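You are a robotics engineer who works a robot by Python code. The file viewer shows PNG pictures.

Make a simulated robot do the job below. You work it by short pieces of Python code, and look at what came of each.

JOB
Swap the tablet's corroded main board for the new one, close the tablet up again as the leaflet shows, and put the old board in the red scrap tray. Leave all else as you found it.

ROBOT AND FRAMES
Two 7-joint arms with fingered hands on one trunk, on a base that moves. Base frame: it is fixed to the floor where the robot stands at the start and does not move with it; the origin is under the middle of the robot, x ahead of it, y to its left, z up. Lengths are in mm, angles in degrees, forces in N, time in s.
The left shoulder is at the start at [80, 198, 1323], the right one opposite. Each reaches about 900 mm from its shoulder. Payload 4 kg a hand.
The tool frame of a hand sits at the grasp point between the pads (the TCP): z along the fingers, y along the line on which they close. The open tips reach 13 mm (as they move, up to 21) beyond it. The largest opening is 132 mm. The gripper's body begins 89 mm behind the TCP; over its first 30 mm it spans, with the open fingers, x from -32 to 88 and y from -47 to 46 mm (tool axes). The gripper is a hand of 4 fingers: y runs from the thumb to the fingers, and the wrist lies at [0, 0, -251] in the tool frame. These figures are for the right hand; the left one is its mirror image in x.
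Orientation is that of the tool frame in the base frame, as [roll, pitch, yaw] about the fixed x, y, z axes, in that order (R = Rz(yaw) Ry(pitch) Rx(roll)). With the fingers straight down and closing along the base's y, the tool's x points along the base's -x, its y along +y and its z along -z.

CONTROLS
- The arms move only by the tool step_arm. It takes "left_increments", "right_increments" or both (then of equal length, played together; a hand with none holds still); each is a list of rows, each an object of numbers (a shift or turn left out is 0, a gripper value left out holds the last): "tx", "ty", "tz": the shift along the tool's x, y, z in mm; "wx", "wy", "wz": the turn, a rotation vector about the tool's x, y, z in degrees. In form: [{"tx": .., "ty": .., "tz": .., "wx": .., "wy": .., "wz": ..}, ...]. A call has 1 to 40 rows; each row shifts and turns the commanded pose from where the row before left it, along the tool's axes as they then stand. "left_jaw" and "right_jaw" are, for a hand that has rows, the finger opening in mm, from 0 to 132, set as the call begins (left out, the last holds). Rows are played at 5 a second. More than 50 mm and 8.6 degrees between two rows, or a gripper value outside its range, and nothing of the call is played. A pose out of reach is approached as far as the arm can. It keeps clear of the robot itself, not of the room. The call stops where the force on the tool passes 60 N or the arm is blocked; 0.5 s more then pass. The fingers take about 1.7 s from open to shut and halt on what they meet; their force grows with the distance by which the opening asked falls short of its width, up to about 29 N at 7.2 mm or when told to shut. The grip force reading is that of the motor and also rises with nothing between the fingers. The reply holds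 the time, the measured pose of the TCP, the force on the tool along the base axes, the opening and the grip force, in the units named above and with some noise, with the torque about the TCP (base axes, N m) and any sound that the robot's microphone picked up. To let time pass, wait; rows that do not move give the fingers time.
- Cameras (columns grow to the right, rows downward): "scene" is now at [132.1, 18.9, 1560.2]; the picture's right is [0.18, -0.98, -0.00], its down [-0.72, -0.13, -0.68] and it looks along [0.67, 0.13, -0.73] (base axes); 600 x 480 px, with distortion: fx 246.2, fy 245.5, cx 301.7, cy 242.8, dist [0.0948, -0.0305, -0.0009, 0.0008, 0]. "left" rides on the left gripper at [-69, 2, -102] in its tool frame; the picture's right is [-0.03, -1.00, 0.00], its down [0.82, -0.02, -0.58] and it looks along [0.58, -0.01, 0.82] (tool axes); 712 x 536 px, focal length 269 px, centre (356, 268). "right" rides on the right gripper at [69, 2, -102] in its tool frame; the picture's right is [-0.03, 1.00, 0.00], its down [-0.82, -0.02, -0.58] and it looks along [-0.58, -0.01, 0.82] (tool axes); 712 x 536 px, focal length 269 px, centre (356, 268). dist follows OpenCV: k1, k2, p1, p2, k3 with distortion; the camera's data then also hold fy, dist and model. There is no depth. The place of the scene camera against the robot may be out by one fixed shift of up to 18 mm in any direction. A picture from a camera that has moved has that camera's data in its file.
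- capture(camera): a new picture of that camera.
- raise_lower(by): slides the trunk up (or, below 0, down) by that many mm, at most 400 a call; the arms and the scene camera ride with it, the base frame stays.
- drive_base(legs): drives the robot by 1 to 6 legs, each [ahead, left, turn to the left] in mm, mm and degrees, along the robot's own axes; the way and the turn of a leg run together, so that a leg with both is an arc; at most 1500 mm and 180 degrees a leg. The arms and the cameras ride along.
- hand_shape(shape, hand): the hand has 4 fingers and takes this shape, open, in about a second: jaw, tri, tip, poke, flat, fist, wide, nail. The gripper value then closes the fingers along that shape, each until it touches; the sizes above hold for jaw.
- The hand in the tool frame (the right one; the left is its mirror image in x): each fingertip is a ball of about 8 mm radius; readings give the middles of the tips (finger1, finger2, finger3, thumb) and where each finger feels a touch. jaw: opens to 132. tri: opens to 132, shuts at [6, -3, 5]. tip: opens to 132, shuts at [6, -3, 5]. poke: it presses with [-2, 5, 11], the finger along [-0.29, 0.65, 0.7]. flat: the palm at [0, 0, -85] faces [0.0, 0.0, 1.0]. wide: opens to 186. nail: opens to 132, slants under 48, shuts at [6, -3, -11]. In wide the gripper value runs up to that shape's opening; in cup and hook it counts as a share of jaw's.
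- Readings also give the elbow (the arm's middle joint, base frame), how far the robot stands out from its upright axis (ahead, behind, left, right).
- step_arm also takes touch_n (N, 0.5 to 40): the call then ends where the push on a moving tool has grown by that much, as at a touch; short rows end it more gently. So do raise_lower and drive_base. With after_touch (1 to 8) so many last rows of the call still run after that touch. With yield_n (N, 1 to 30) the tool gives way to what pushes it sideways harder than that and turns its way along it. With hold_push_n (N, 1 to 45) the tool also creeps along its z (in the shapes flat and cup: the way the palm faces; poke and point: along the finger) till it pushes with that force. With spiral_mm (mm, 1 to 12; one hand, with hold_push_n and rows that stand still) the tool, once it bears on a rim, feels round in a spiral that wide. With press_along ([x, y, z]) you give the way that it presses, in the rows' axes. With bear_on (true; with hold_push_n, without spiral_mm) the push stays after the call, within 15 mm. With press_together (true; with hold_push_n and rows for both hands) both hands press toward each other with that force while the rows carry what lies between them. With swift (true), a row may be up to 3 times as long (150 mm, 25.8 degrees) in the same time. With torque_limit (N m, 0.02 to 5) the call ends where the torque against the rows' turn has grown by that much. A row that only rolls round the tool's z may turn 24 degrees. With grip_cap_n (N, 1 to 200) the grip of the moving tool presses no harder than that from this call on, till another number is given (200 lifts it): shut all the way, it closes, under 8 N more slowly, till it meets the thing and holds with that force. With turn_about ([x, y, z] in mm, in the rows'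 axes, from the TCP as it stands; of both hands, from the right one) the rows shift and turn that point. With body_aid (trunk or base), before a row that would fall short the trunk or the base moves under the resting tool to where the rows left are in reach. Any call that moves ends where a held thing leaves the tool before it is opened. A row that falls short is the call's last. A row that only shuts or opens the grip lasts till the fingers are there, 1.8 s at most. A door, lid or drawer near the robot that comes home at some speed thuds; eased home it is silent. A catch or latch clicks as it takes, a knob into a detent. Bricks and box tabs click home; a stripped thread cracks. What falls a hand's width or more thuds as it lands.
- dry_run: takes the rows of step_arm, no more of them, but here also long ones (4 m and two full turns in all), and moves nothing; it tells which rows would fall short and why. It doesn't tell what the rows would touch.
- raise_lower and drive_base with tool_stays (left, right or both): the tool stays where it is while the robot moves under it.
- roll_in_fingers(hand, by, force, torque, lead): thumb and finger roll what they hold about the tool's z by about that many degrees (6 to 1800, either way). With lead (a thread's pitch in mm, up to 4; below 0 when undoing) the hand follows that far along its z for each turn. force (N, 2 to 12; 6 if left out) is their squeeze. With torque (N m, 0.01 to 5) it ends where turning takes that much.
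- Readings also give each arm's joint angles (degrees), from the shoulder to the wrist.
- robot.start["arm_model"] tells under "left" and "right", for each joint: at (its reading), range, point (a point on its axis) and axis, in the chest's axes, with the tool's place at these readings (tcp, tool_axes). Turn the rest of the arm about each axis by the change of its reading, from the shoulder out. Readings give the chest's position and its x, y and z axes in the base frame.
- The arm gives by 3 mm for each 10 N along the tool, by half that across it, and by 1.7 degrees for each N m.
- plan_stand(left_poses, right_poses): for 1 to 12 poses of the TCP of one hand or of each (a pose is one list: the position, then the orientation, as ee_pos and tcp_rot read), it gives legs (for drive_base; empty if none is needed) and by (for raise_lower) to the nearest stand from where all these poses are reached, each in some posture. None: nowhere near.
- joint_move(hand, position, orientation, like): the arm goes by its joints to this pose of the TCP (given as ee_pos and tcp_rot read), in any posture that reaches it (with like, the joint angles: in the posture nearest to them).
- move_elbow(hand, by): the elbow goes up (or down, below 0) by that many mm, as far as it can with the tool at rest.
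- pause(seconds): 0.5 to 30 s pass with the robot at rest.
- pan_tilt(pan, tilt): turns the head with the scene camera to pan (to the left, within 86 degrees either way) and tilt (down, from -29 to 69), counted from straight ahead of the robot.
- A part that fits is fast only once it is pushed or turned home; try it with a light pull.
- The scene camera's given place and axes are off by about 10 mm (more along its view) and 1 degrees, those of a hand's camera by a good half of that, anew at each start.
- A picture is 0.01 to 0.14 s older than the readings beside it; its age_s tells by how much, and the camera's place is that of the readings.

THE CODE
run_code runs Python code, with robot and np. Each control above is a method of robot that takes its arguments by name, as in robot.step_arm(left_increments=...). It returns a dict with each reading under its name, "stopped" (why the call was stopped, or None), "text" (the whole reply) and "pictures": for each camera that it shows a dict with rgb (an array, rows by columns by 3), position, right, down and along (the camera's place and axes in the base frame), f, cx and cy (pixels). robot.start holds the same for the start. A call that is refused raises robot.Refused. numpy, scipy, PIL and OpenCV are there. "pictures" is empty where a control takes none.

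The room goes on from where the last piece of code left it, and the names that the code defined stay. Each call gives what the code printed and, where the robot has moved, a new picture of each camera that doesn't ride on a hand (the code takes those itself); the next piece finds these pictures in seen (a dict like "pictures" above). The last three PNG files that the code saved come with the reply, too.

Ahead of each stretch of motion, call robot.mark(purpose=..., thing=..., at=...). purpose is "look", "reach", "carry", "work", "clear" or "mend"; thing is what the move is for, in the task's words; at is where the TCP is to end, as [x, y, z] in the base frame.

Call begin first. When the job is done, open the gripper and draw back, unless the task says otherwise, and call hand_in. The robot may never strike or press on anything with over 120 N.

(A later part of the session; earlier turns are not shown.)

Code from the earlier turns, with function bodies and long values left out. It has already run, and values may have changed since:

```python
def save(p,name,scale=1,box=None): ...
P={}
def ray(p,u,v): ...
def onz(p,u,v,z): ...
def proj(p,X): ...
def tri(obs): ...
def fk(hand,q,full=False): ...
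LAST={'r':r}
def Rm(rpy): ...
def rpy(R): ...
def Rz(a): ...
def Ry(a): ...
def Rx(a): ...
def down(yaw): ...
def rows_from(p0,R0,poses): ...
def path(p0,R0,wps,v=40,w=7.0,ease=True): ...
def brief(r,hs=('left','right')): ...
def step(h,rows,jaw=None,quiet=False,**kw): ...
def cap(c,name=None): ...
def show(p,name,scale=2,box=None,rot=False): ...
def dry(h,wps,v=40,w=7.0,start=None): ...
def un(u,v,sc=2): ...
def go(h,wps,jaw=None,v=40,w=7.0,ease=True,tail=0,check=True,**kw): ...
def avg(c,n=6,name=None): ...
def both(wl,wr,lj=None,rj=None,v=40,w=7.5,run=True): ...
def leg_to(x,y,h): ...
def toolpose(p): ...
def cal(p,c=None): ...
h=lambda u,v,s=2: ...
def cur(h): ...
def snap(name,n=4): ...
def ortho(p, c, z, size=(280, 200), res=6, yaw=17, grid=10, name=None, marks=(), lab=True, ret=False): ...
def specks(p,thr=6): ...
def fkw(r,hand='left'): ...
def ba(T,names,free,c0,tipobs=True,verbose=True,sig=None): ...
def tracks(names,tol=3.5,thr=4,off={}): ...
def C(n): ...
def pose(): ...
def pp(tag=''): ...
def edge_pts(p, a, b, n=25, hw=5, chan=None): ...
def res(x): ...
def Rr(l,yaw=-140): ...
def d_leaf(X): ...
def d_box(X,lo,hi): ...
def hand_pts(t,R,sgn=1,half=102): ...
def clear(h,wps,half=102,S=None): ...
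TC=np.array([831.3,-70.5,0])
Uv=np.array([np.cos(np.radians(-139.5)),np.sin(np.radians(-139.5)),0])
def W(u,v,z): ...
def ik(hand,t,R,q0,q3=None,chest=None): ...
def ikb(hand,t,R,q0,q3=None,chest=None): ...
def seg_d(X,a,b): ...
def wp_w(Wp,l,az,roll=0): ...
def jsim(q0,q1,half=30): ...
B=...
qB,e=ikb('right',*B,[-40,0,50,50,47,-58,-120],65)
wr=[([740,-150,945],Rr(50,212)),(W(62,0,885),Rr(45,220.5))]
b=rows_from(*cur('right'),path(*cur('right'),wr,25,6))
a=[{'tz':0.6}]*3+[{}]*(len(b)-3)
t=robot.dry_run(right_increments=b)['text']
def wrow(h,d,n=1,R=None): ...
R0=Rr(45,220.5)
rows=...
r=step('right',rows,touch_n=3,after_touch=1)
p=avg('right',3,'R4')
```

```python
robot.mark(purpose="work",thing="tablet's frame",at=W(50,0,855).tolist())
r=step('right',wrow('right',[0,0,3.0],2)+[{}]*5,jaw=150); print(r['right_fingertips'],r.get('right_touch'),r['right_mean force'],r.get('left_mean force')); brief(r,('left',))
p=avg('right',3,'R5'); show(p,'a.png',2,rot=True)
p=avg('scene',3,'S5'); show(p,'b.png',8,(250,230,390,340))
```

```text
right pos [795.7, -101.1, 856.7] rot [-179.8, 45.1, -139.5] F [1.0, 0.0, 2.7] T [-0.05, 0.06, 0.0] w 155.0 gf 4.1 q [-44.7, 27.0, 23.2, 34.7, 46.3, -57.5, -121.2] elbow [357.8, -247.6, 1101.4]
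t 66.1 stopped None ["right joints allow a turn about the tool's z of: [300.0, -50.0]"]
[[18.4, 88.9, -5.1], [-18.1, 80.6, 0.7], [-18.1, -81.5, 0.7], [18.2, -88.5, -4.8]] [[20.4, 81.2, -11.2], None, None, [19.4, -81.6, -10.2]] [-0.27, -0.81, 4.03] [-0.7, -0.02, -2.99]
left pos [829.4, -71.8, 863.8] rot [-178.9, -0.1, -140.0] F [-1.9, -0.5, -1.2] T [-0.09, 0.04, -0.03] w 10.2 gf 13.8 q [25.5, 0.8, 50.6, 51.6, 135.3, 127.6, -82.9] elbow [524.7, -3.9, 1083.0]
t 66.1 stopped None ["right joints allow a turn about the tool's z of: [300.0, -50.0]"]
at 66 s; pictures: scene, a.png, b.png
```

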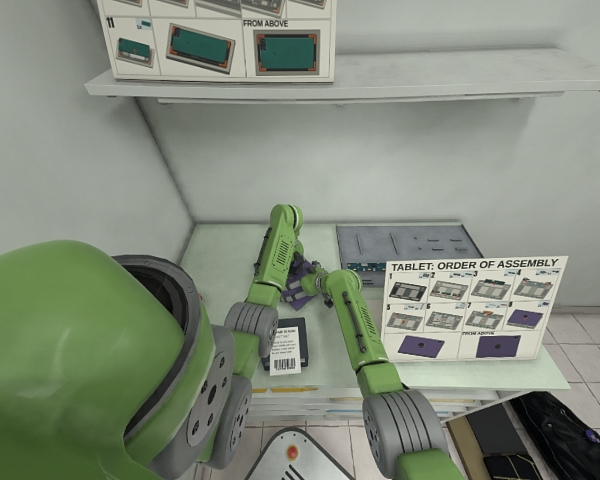

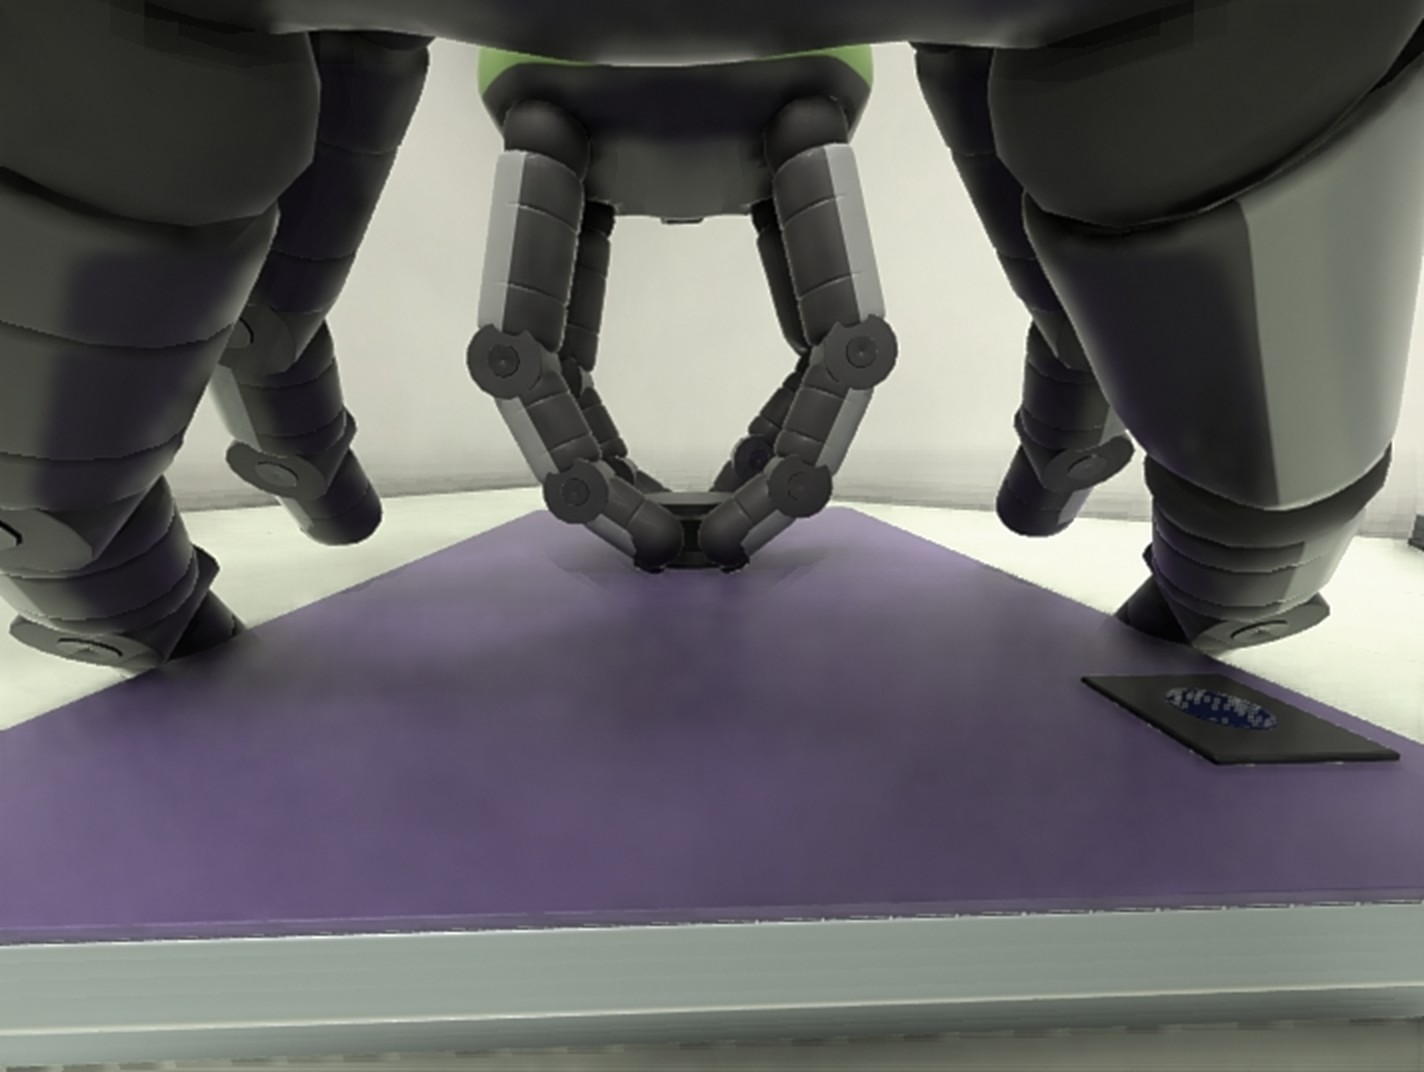

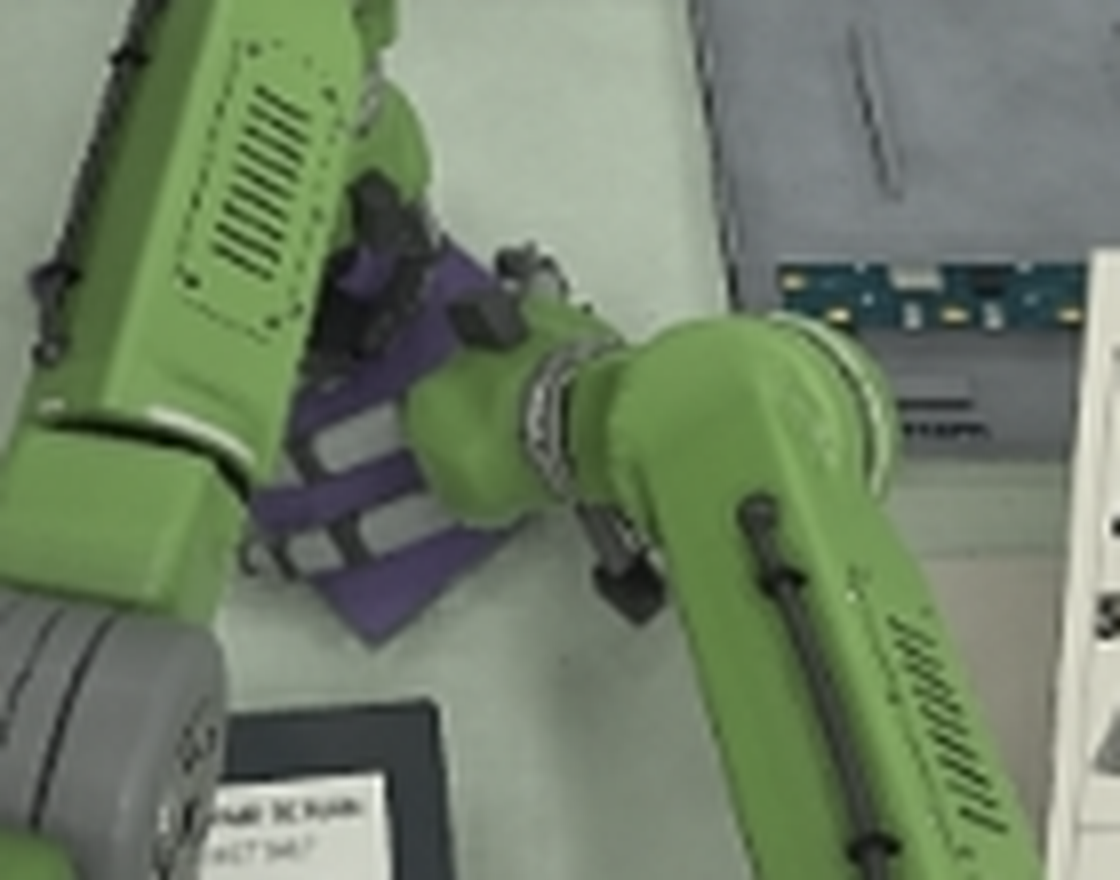

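```python
r=step('right',[{}]*4,jaw=136); print(r['right_fingertips'],r.get('right_touch'),r['right_mean force'],r.get('left_mean force'))
robot.mark(purpose="work",thing="tablet's back cover",at=[831,-71,872])
if r['right_grip_force']>10:
    r=step('left',wrow('left',[0,0,7],7)+[{}]*3,touch_n=16); print(r.get('left_mean force'),r.get('right_mean force'),r['left_fingertips']); brief(r,('right',)); print(r['right_fingertips'],r.get('right_touch'))
p=avg('right',3,'R6'); show(p,'a.png',2,rot=True)
```

```text
right pos [795.4, -102.4, 859.9] rot [-179.4, 45.0, -139.4] F [-0.5, -2.7, 7.2] T [-0.19, 0.08, 0.03] w 134.3 gf 2.3 q [-44.7, 26.8, 23.6, 34.9, 46.0, -57.8, -120.7] elbow [355.4, -254.8, 1100.8]
t 67.6 stopped None ["right joints allow a turn about the tool's z of: [300.0, -50.0]"]
[[18.0, 88.5, -3.5], [-17.6, 70.2, 7.5], [-17.7, -70.0, 5.7], [18.0, -86.4, -1.5]] [[19.3, 82.4, -8.8], None, None, [19.7, -79.5, -6.3]] [-1.12, -1.9, 7.11] [0.25, 0.29, -3.54]
at 68 s; pictures: scene, a.png
```

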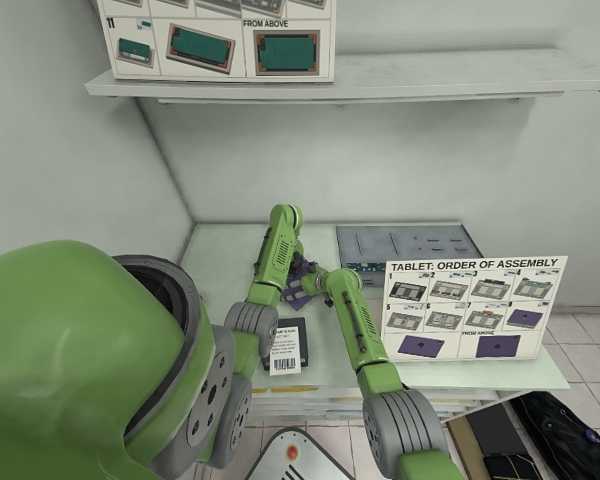

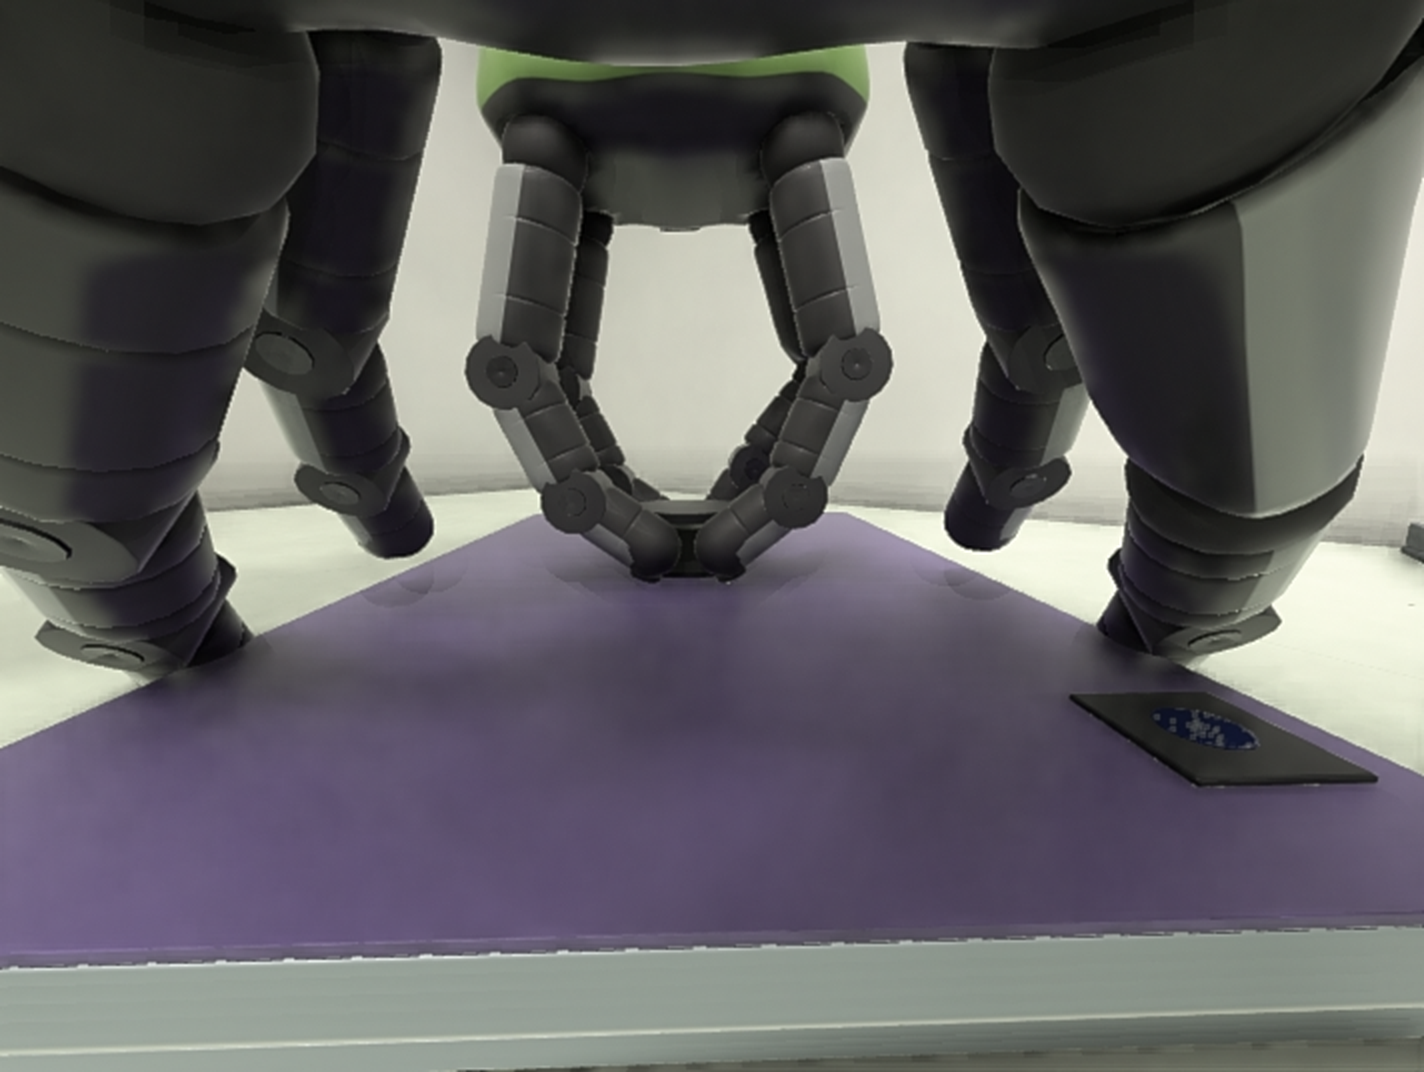

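```python
r=step('left',wrow('left',[0,0,6],6)+[{}]*3,touch_n=16); print(r.get('left_mean force'),r.get('right_mean force'),r['left_fingertips']); brief(r,('right',)); print(r['right_fingertips'],r.get('right_touch'))
p=avg('right',3,'R7'); show(p,'a.png',2,rot=True)
```

```text
left pos [831.9, -71.3, 868.1] rot [-178.9, 0.7, -140.0] F [0.6, 1.1, -12.2] T [0.15, -0.25, -0.01] w 9.7 gf 13.9 q [25.1, 0.2, 51.3, 52.1, 134.4, 127.9, -82.9] elbow [526.6, -5.4, 1082.6]
t 69.9 stopped None ["left joints allow a turn about the tool's z of: [90.0, -260.0]"]
[0.16, 1.42, -11.67] [-0.43, -1.1, 8.89] [[-18.0, 6.5, 2.9], [18.5, 9.3, 4.7], [17.8, -9.7, 4.2], [-19.4, -9.3, 2.3]]
right pos [797.8, -101.1, 861.8] rot [-179.8, 45.2, -139.6] F [-0.6, -1.1, 9.3] T [-0.05, 0.16, -0.02] w 141.2 gf 22.8 q [-44.7, 26.9, 23.7, 35.0, 46.3, -58.1, -120.6] elbow [355.4, -254.8, 1100.8]
t 69.9 stopped None ["left joints allow a turn about the tool's z of: [90.0, -260.0]"]
[[17.5, 88.0, -2.6], [-18.4, 60.8, 8.1], [-18.1, -60.6, 7.4], [18.2, -86.4, -2.1]] [[19.2, 81.4, -7.9], None, None, [18.5, -80.2, -7.3]]
at 70 s; pictures: scene, a.png
```

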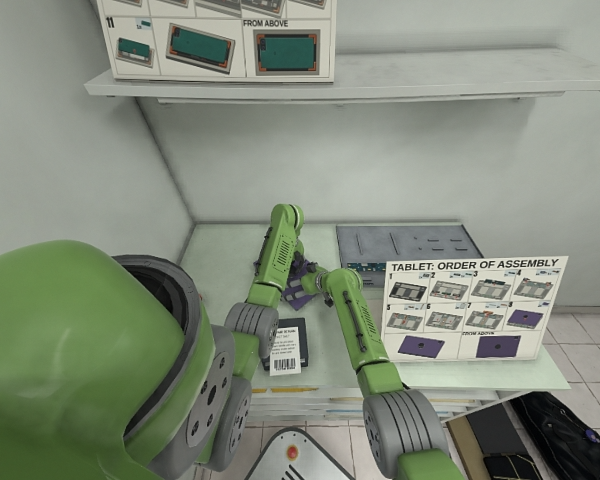

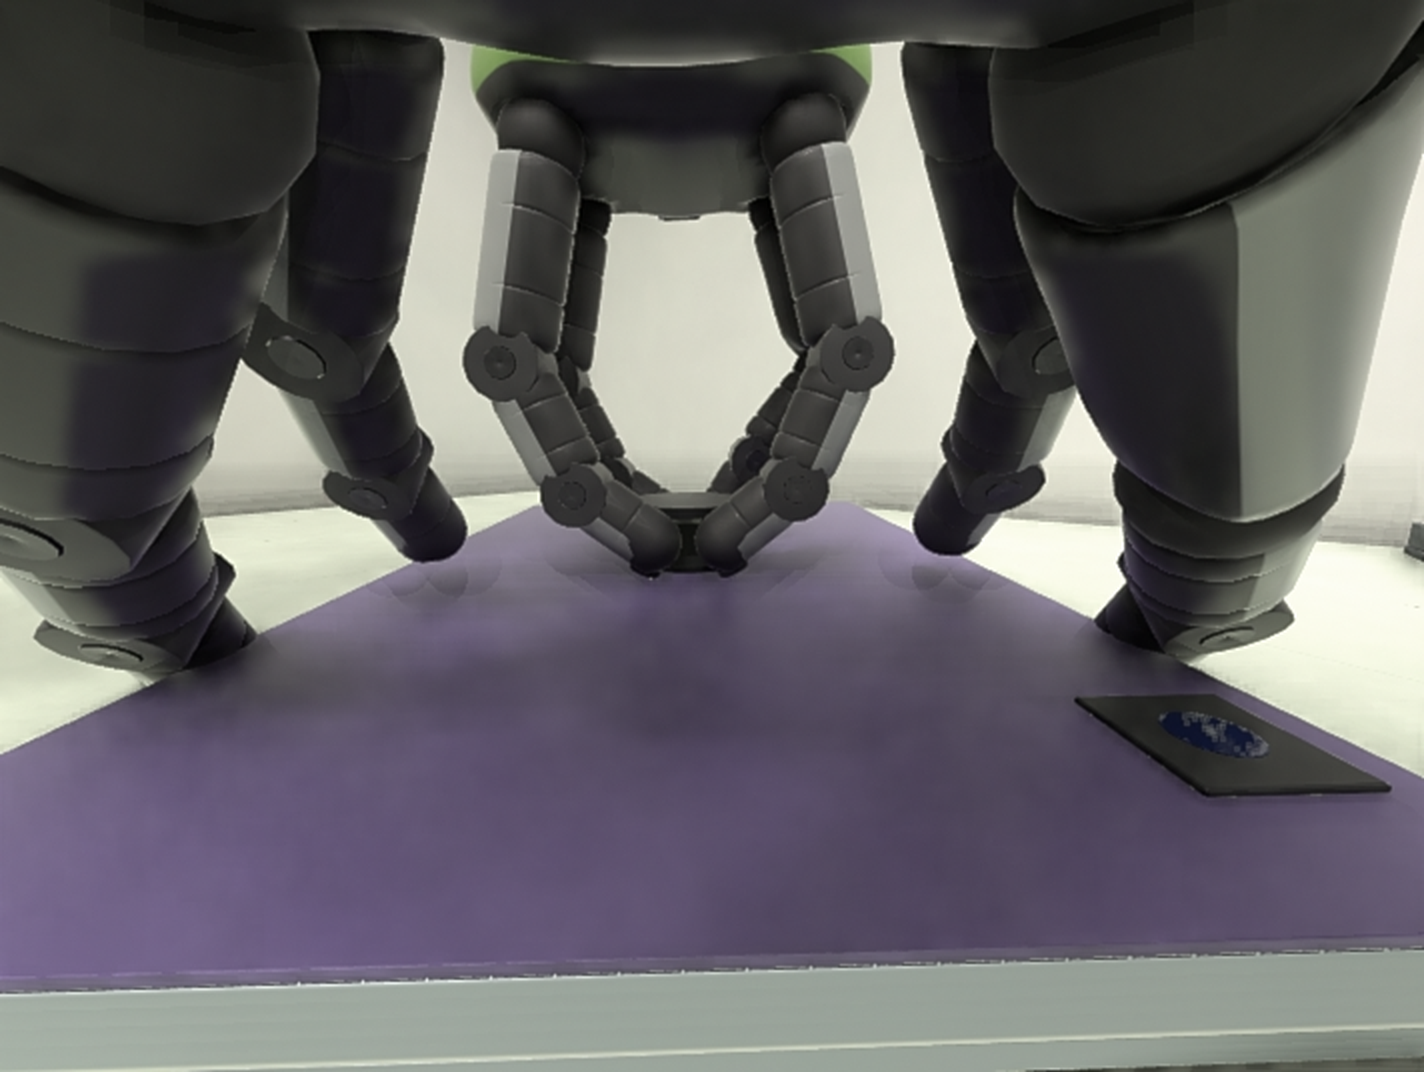

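```python
a=wrow('left',[0,0,3.5],5)+[{}]*3; b=wrow('right',[0,0,-2.5],5)+[{}]*3
r=robot.step_arm(left_increments=a,right_increments=b,touch_n=12); LAST['r']=r; brief(r); print(r.get('left_mean force'),r.get('right_mean force'),r['left_fingertips']); print(r['right_fingertips'],r.get('right_touch'))
p=avg('right',3,'R8'); show(p,'a.png',2,rot=True)
```

```text
left pos [831.3, -70.1, 871.1] rot [-179.0, 0.9, -140.0] F [1.1, 1.4, -15.0] T [0.2, -0.34, 0.03] w 9.5 gf 14.7 q [25.1, 0.1, 51.6, 52.1, 134.0, 128.3, -83.2] elbow [524.8, -0.2, 1086.1]
right pos [796.8, -102.3, 861.7] rot [-179.7, 45.1, -139.5] F [-2.8, -1.6, 15.1] T [-0.39, 0.1, -0.19] w 111.6 gf 8.3 q [-44.6, 27.2, 23.5, 34.8, 46.2, -58.0, -120.7] elbow [360.4, -250.1, 1103.6]
t 72.0 stopped None ["left joints allow a turn about the tool's z of: [90.0, -270.0]", "right joints allow a turn about the tool's z of: [300.0, -50.0]"]
[0.75, 0.47, -14.49] [-1.19, -0.35, 13.4] [[-18.0, 6.5, 2.9], [18.5, 9.3, 4.7], [18.3, -10.7, 4.1], [-19.4, -9.3, 2.3]]
[[17.9, 89.0, -4.3], [-17.9, 38.7, 11.2], [-18.0, -35.6, 11.2], [17.3, -85.8, -0.9]] [[20.3, 82.2, -8.8], [-23.5, 35.8, 9.2], None, [18.8, -79.1, -6.7]]
at 72 s; pictures: scene, a.png
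```

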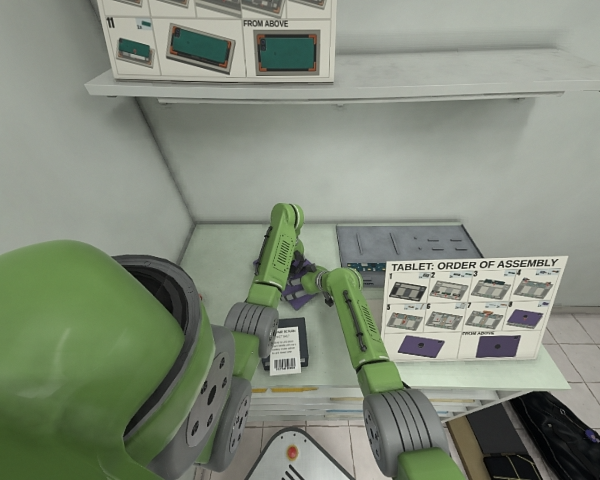

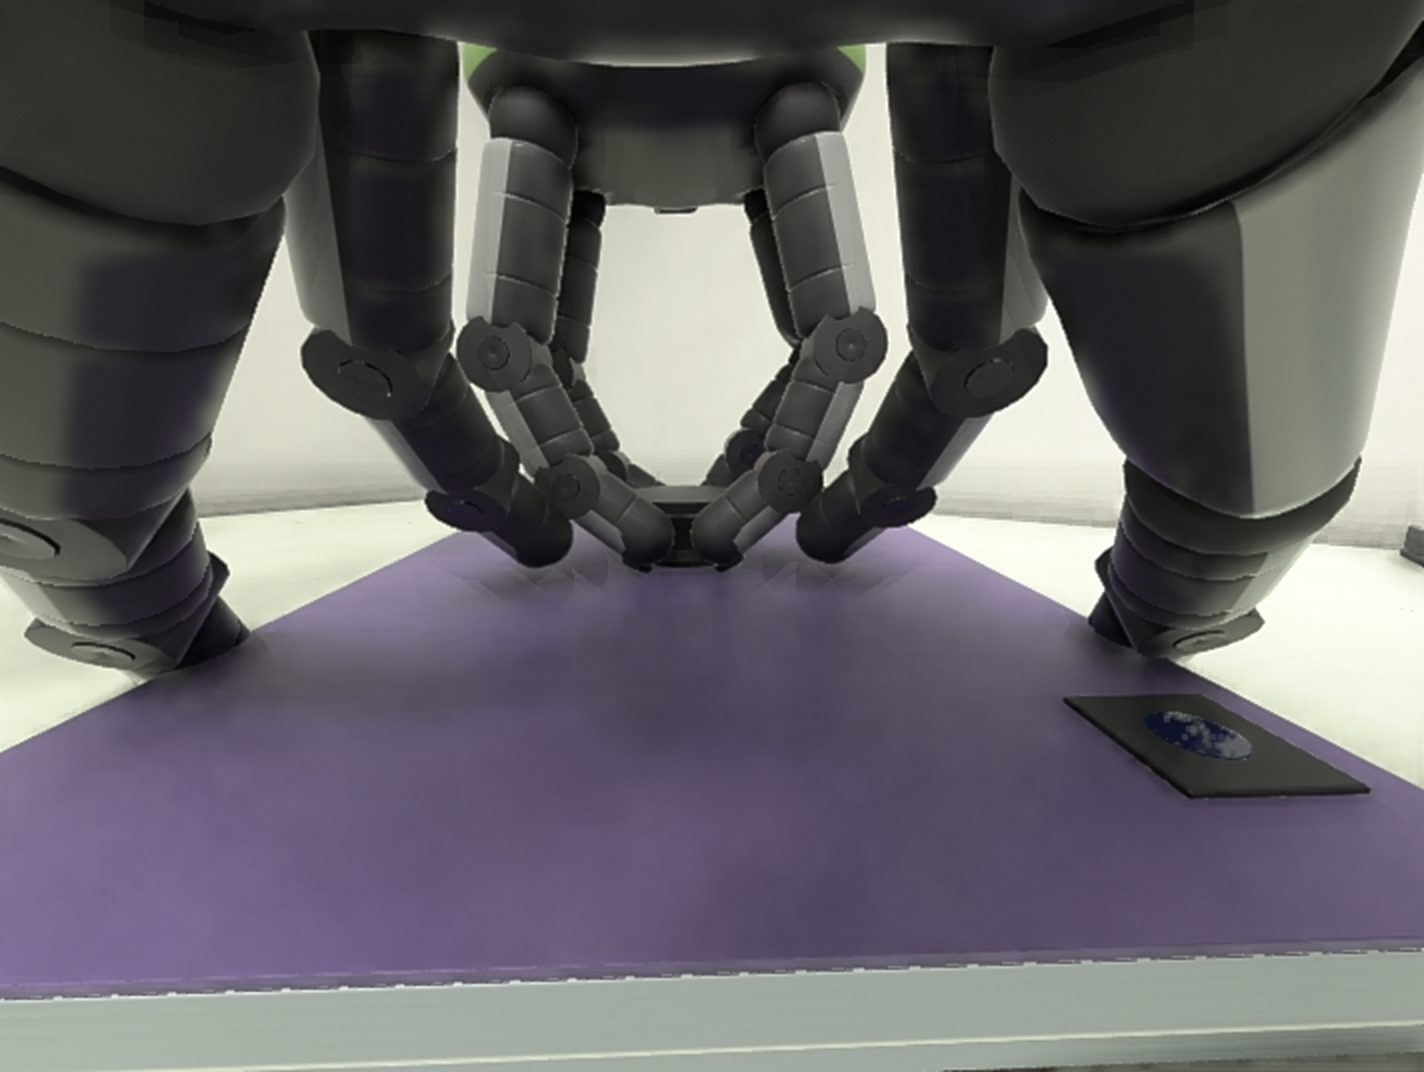

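```python
for n in ('R4','R5','R8'):
    p=P[n]; print(n,p['position'])
    for row in {'R4':(848,865,950,983),'R5':(912,925,1010,1045),'R8':(962,975,1050)}[n]:
        o,d=ray(p,*un(712,row)); k=(121.7-(o-TC)@Uv)/(d@Uv); print('  row',row,'z',round((o+k*d)[2],2))
show(P['R8'],'a.png',9,(560,150,712,260),rot=True)
show(P['R8'],'b.png',9,(40,150,200,260),rot=True)
show(P['R3'],'c.png',10,(0,0,130,90),rot=True)
```

```text
R4 [ 702.4 -179.2  877.3]
  row 848 z 838.17
  row 865 z 836.29
  row 950 z 826.51
  row 983 z 822.55
R5 [ 702.5 -176.4  879.9]
  row 912 z 835.44
  row 925 z 833.99
  row 1010 z 824.2
  row 1045 z 819.99
R8 [ 704.3 -179.8  885.4]
  row 962 z 834.35
  row 975 z 832.82
  row 1050 z 823.72
at 72 s; pictures: a.png, b.png, c.png
```

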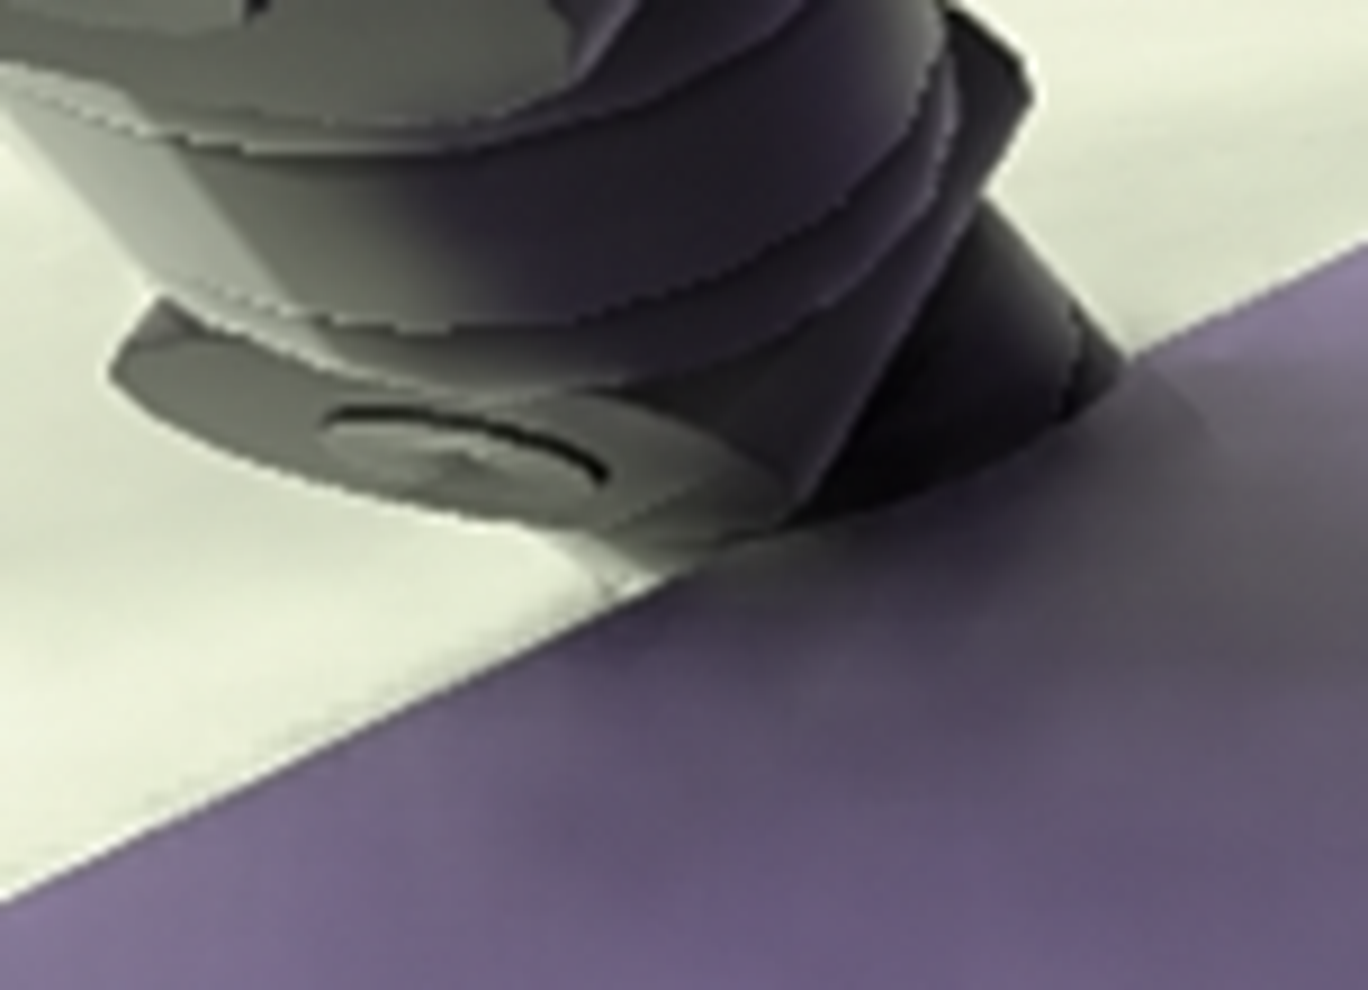

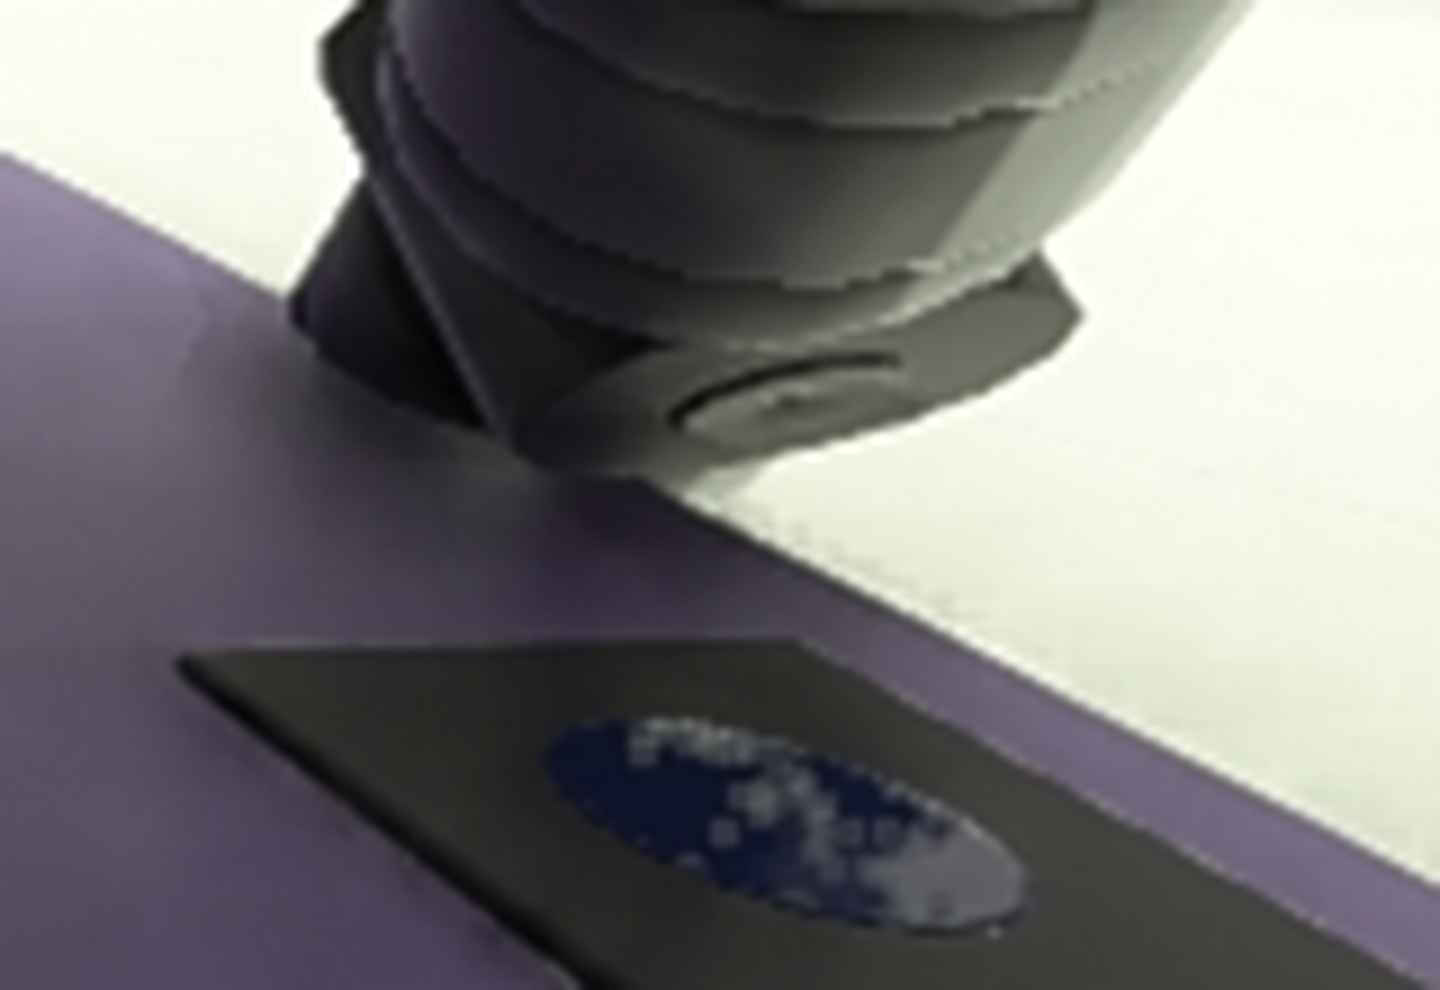

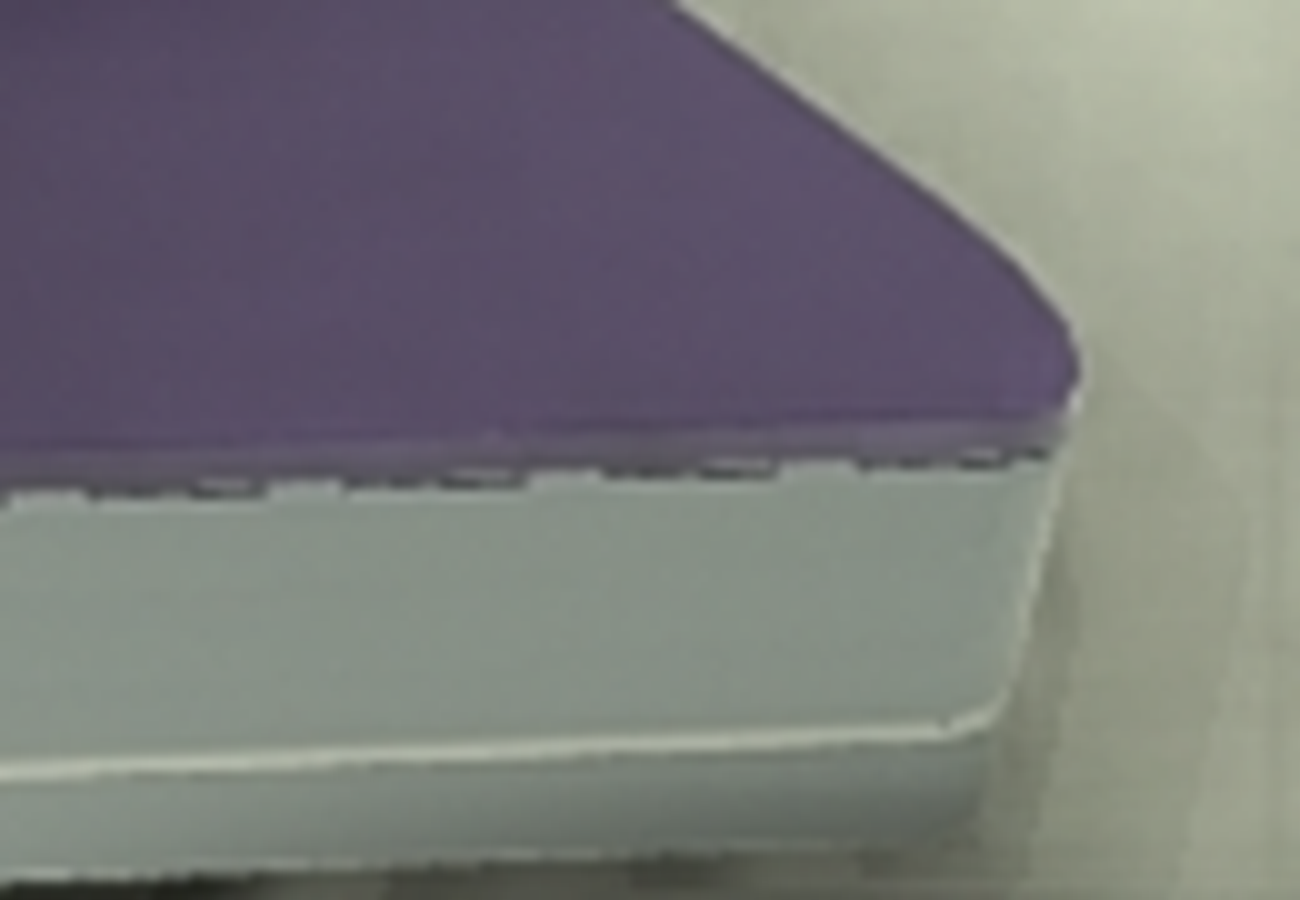

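```python
r=step('left',wrow('left',[0,0,1],2),grip_cap_n=24)
a=wrow('left',[0,0,4],6)+[{}]*3; b=wrow('right',[0,0,-3],6)+[{}]*3
r=robot.step_arm(left_increments=a,right_increments=b,touch_n=10); LAST['r']=r; brief(r); print(r.get('left_mean force'),r.get('right_mean force'),r['left_fingertips']); print(r['right_fingertips'],r.get('right_touch'))
p=avg('right',3,'R9'); show(p,'a.png',2,rot=True)
```

```text
left pos [831.3, -70.0, 871.5] rot [-178.8, 1.0, -140.1] F [-1.9, -0.7, -14.8] T [0.33, -0.48, 0.02] w 9.6 gf 24.2 q [25.0, -0.3, 51.9, 52.5, 133.9, 128.4, -83.2] elbow [522.6, -4.4, 1088.0]
t 72.9 stopped None ["left joints allow a turn about the tool's z of: [90.0, -270.0]"]
left pos [831.9, -70.2, 872.1] rot [-178.8, 1.3, -140.0] F [1.7, 1.2, -21.4] T [0.39, -0.62, -0.03] w 8.8 gf 24.0 q [24.9, -0.2, 52.1, 52.5, 133.6, 128.5, -83.3] elbow [521.6, -0.2, 1087.2]
right pos [799.0, -101.7, 863.6] rot [-179.8, 45.6, -139.5] F [-2.8, -1.5, 18.9] T [-0.18, 0.12, -0.05] w 95.1 gf 9.6 q [-44.5, 27.1, 23.4, 35.0, 46.7, -57.6, -121.3] elbow [358.3, -251.0, 1099.8]
t 75.2 stopped None ["left joints allow a turn about the tool's z of: [90.0, -270.0]", "right joints allow a turn about the tool's z of: [300.0, -50.0]"]
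[-0.02, 0.54, -19.51] [-0.83, -0.6, 16.91] [[-18.0, 6.5, 2.9], [17.7, 7.4, 3.5], [18.1, -9.6, 3.4], [-21.0, -8.1, 3.0]]
[[18.1, 88.4, -3.4], [-17.4, 32.8, 10.1], [-17.8, -29.2, 9.7], [16.8, -85.8, -1.7]] [[18.4, 83.1, -10.4], [-16.3, 35.2, 17.5], [-25.3, -27.0, 8.4], [17.2, -79.3, -8.2]]
at 75 s; pictures: scene, a.png
```

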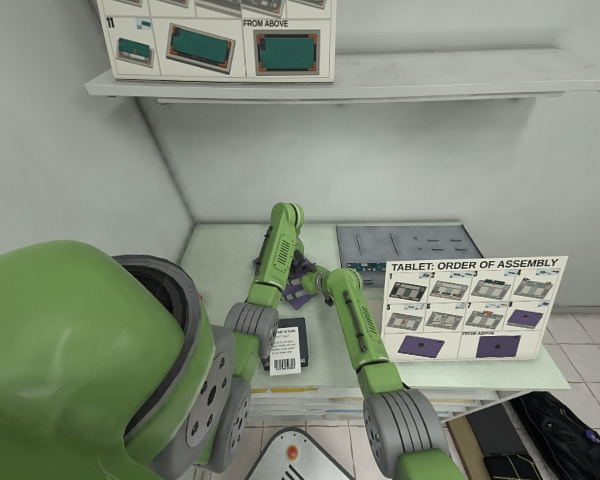

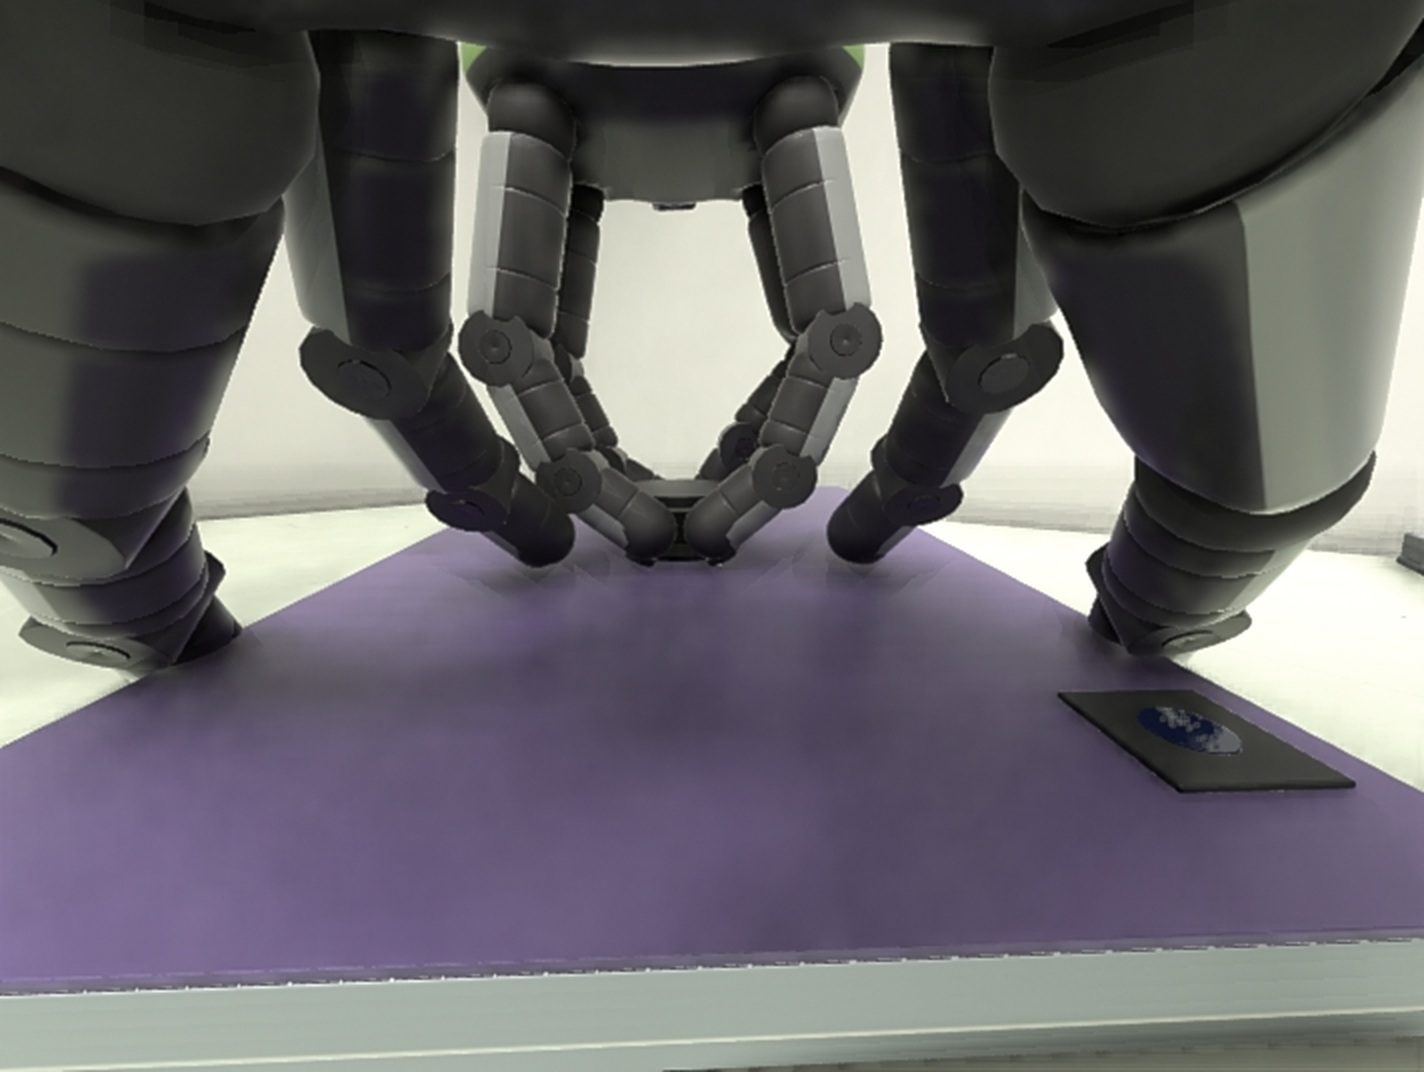

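```python
robot.mark(purpose="mend",thing="tablet's frame",at=[770,-126,925])
a=wrow('left',[0,0,-10],4)+[{}]; b=wrow('right',[0,0,5],4)+[{}]
r=robot.step_arm(left_increments=a,right_increments=b,grip_cap_n=24); LAST['r']=r; brief(r)
r=step('right',[{}]*3,jaw=186); print(r['right_fingertips'],r.get('right_touch'),r.get('left_mean force'))
if r['right_grip_width']>178:
    r=go('right',[([790,-108,885],Rr(45,220.5)),([770,-126,925],None)],v=25)
    r=robot.hand_shape(shape='tip',hand='right'); LAST['r']=r; print(r['right_fingertips']); brief(r)
p=avg('right',3,'R10'); show(p,'a.png',2,rot=True)
p=snap('L12'); show(p,'b.png',1.5)
```

```text
left pos [831.1, -71.2, 867.4] rot [-178.8, 0.1, -140.0] F [0.2, 0.0, -10.2] T [-0.04, -0.06, 0.02] w 8.1 gf 23.7 q [25.5, 0.5, 51.1, 51.9, 134.9, 128.0, -83.2] elbow [528.8, 0.1, 1085.2]
right pos [795.4, -102.9, 861.4] rot [-179.5, 45.1, -139.3] F [0.2, -1.0, 9.3] T [-0.27, 0.01, -0.04] w 127.3 gf 5.0 q [-44.7, 26.6, 23.8, 35.2, 46.0, -58.0, -120.6] elbow [355.9, -250.7, 1098.1]
t 76.9 stopped None ["left joints allow a turn about the tool's z of: [90.0, -260.0]", "right joints allow a turn about the tool's z of: [300.0, -50.0]"]
right pos [795.3, -102.8, 862.5] rot [-179.5, 45.1, -139.4] F [0.2, 0.6, -0.3] T [-0.03, 0.0, -0.02] w 185.4 gf 0.0 q [-44.7, 26.0, 24.4, 35.7, 45.9, -58.5, -120.1] elbow [357.8, -252.9, 1096.7]
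t 80.5 stopped None ["right joints allow a turn about the tool's z of: [300.0, -50.0]"]
[[18.0, 100.9, -12.5], [-18.0, 101.0, -11.9], [-18.2, -101.8, -13.5], [18.0, -100.5, -13.8]] None [0.14, 0.2, -5.29]
right pos [770.8, -125.8, 917.3] rot [179.6, 45.1, -139.5] F [-0.6, 0.1, -0.5] T [-0.01, 0.02, -0.02] w 185.4 gf 0.0 q [-42.1, 14.0, 38.0, 45.9, 48.9, -73.1, -111.4] elbow [326.7, -263.7, 1094.3]
t 81.9 stopped None ["right joints allow a turn about the tool's z of: [290.0, -60.0]"]
[[18.4, 75.5, 5.2], [-18.1, 75.3, 5.5], [-18.1, -74.7, 5.9], [18.3, -73.5, 5.2]]
left pos [831.7, -70.2, 867.6] rot [-179.0, 0.1, -140.0] F [-0.3, 0.2, -5.0] T [-0.01, 0.0, 0.02] w 8.3 gf 24.1 q [25.4, 0.6, 51.3, 51.7, 134.5, 128.5, -83.5] elbow [526.0, 0.1, 1086.7]
right pos [771.0, -125.8, 917.1] rot [179.7, 45.2, -139.4] F [-0.3, 0.0, -0.9] T [0.0, -0.03, -0.02] w 131.9 gf 0.1 q [-42.1, 14.1, 38.0, 45.8, 49.0, -73.1, -111.5] elbow [326.7, -263.7, 1094.3]
t 82.8 stopped None []
at 83 s; pictures: scene, a.png, b.png
```

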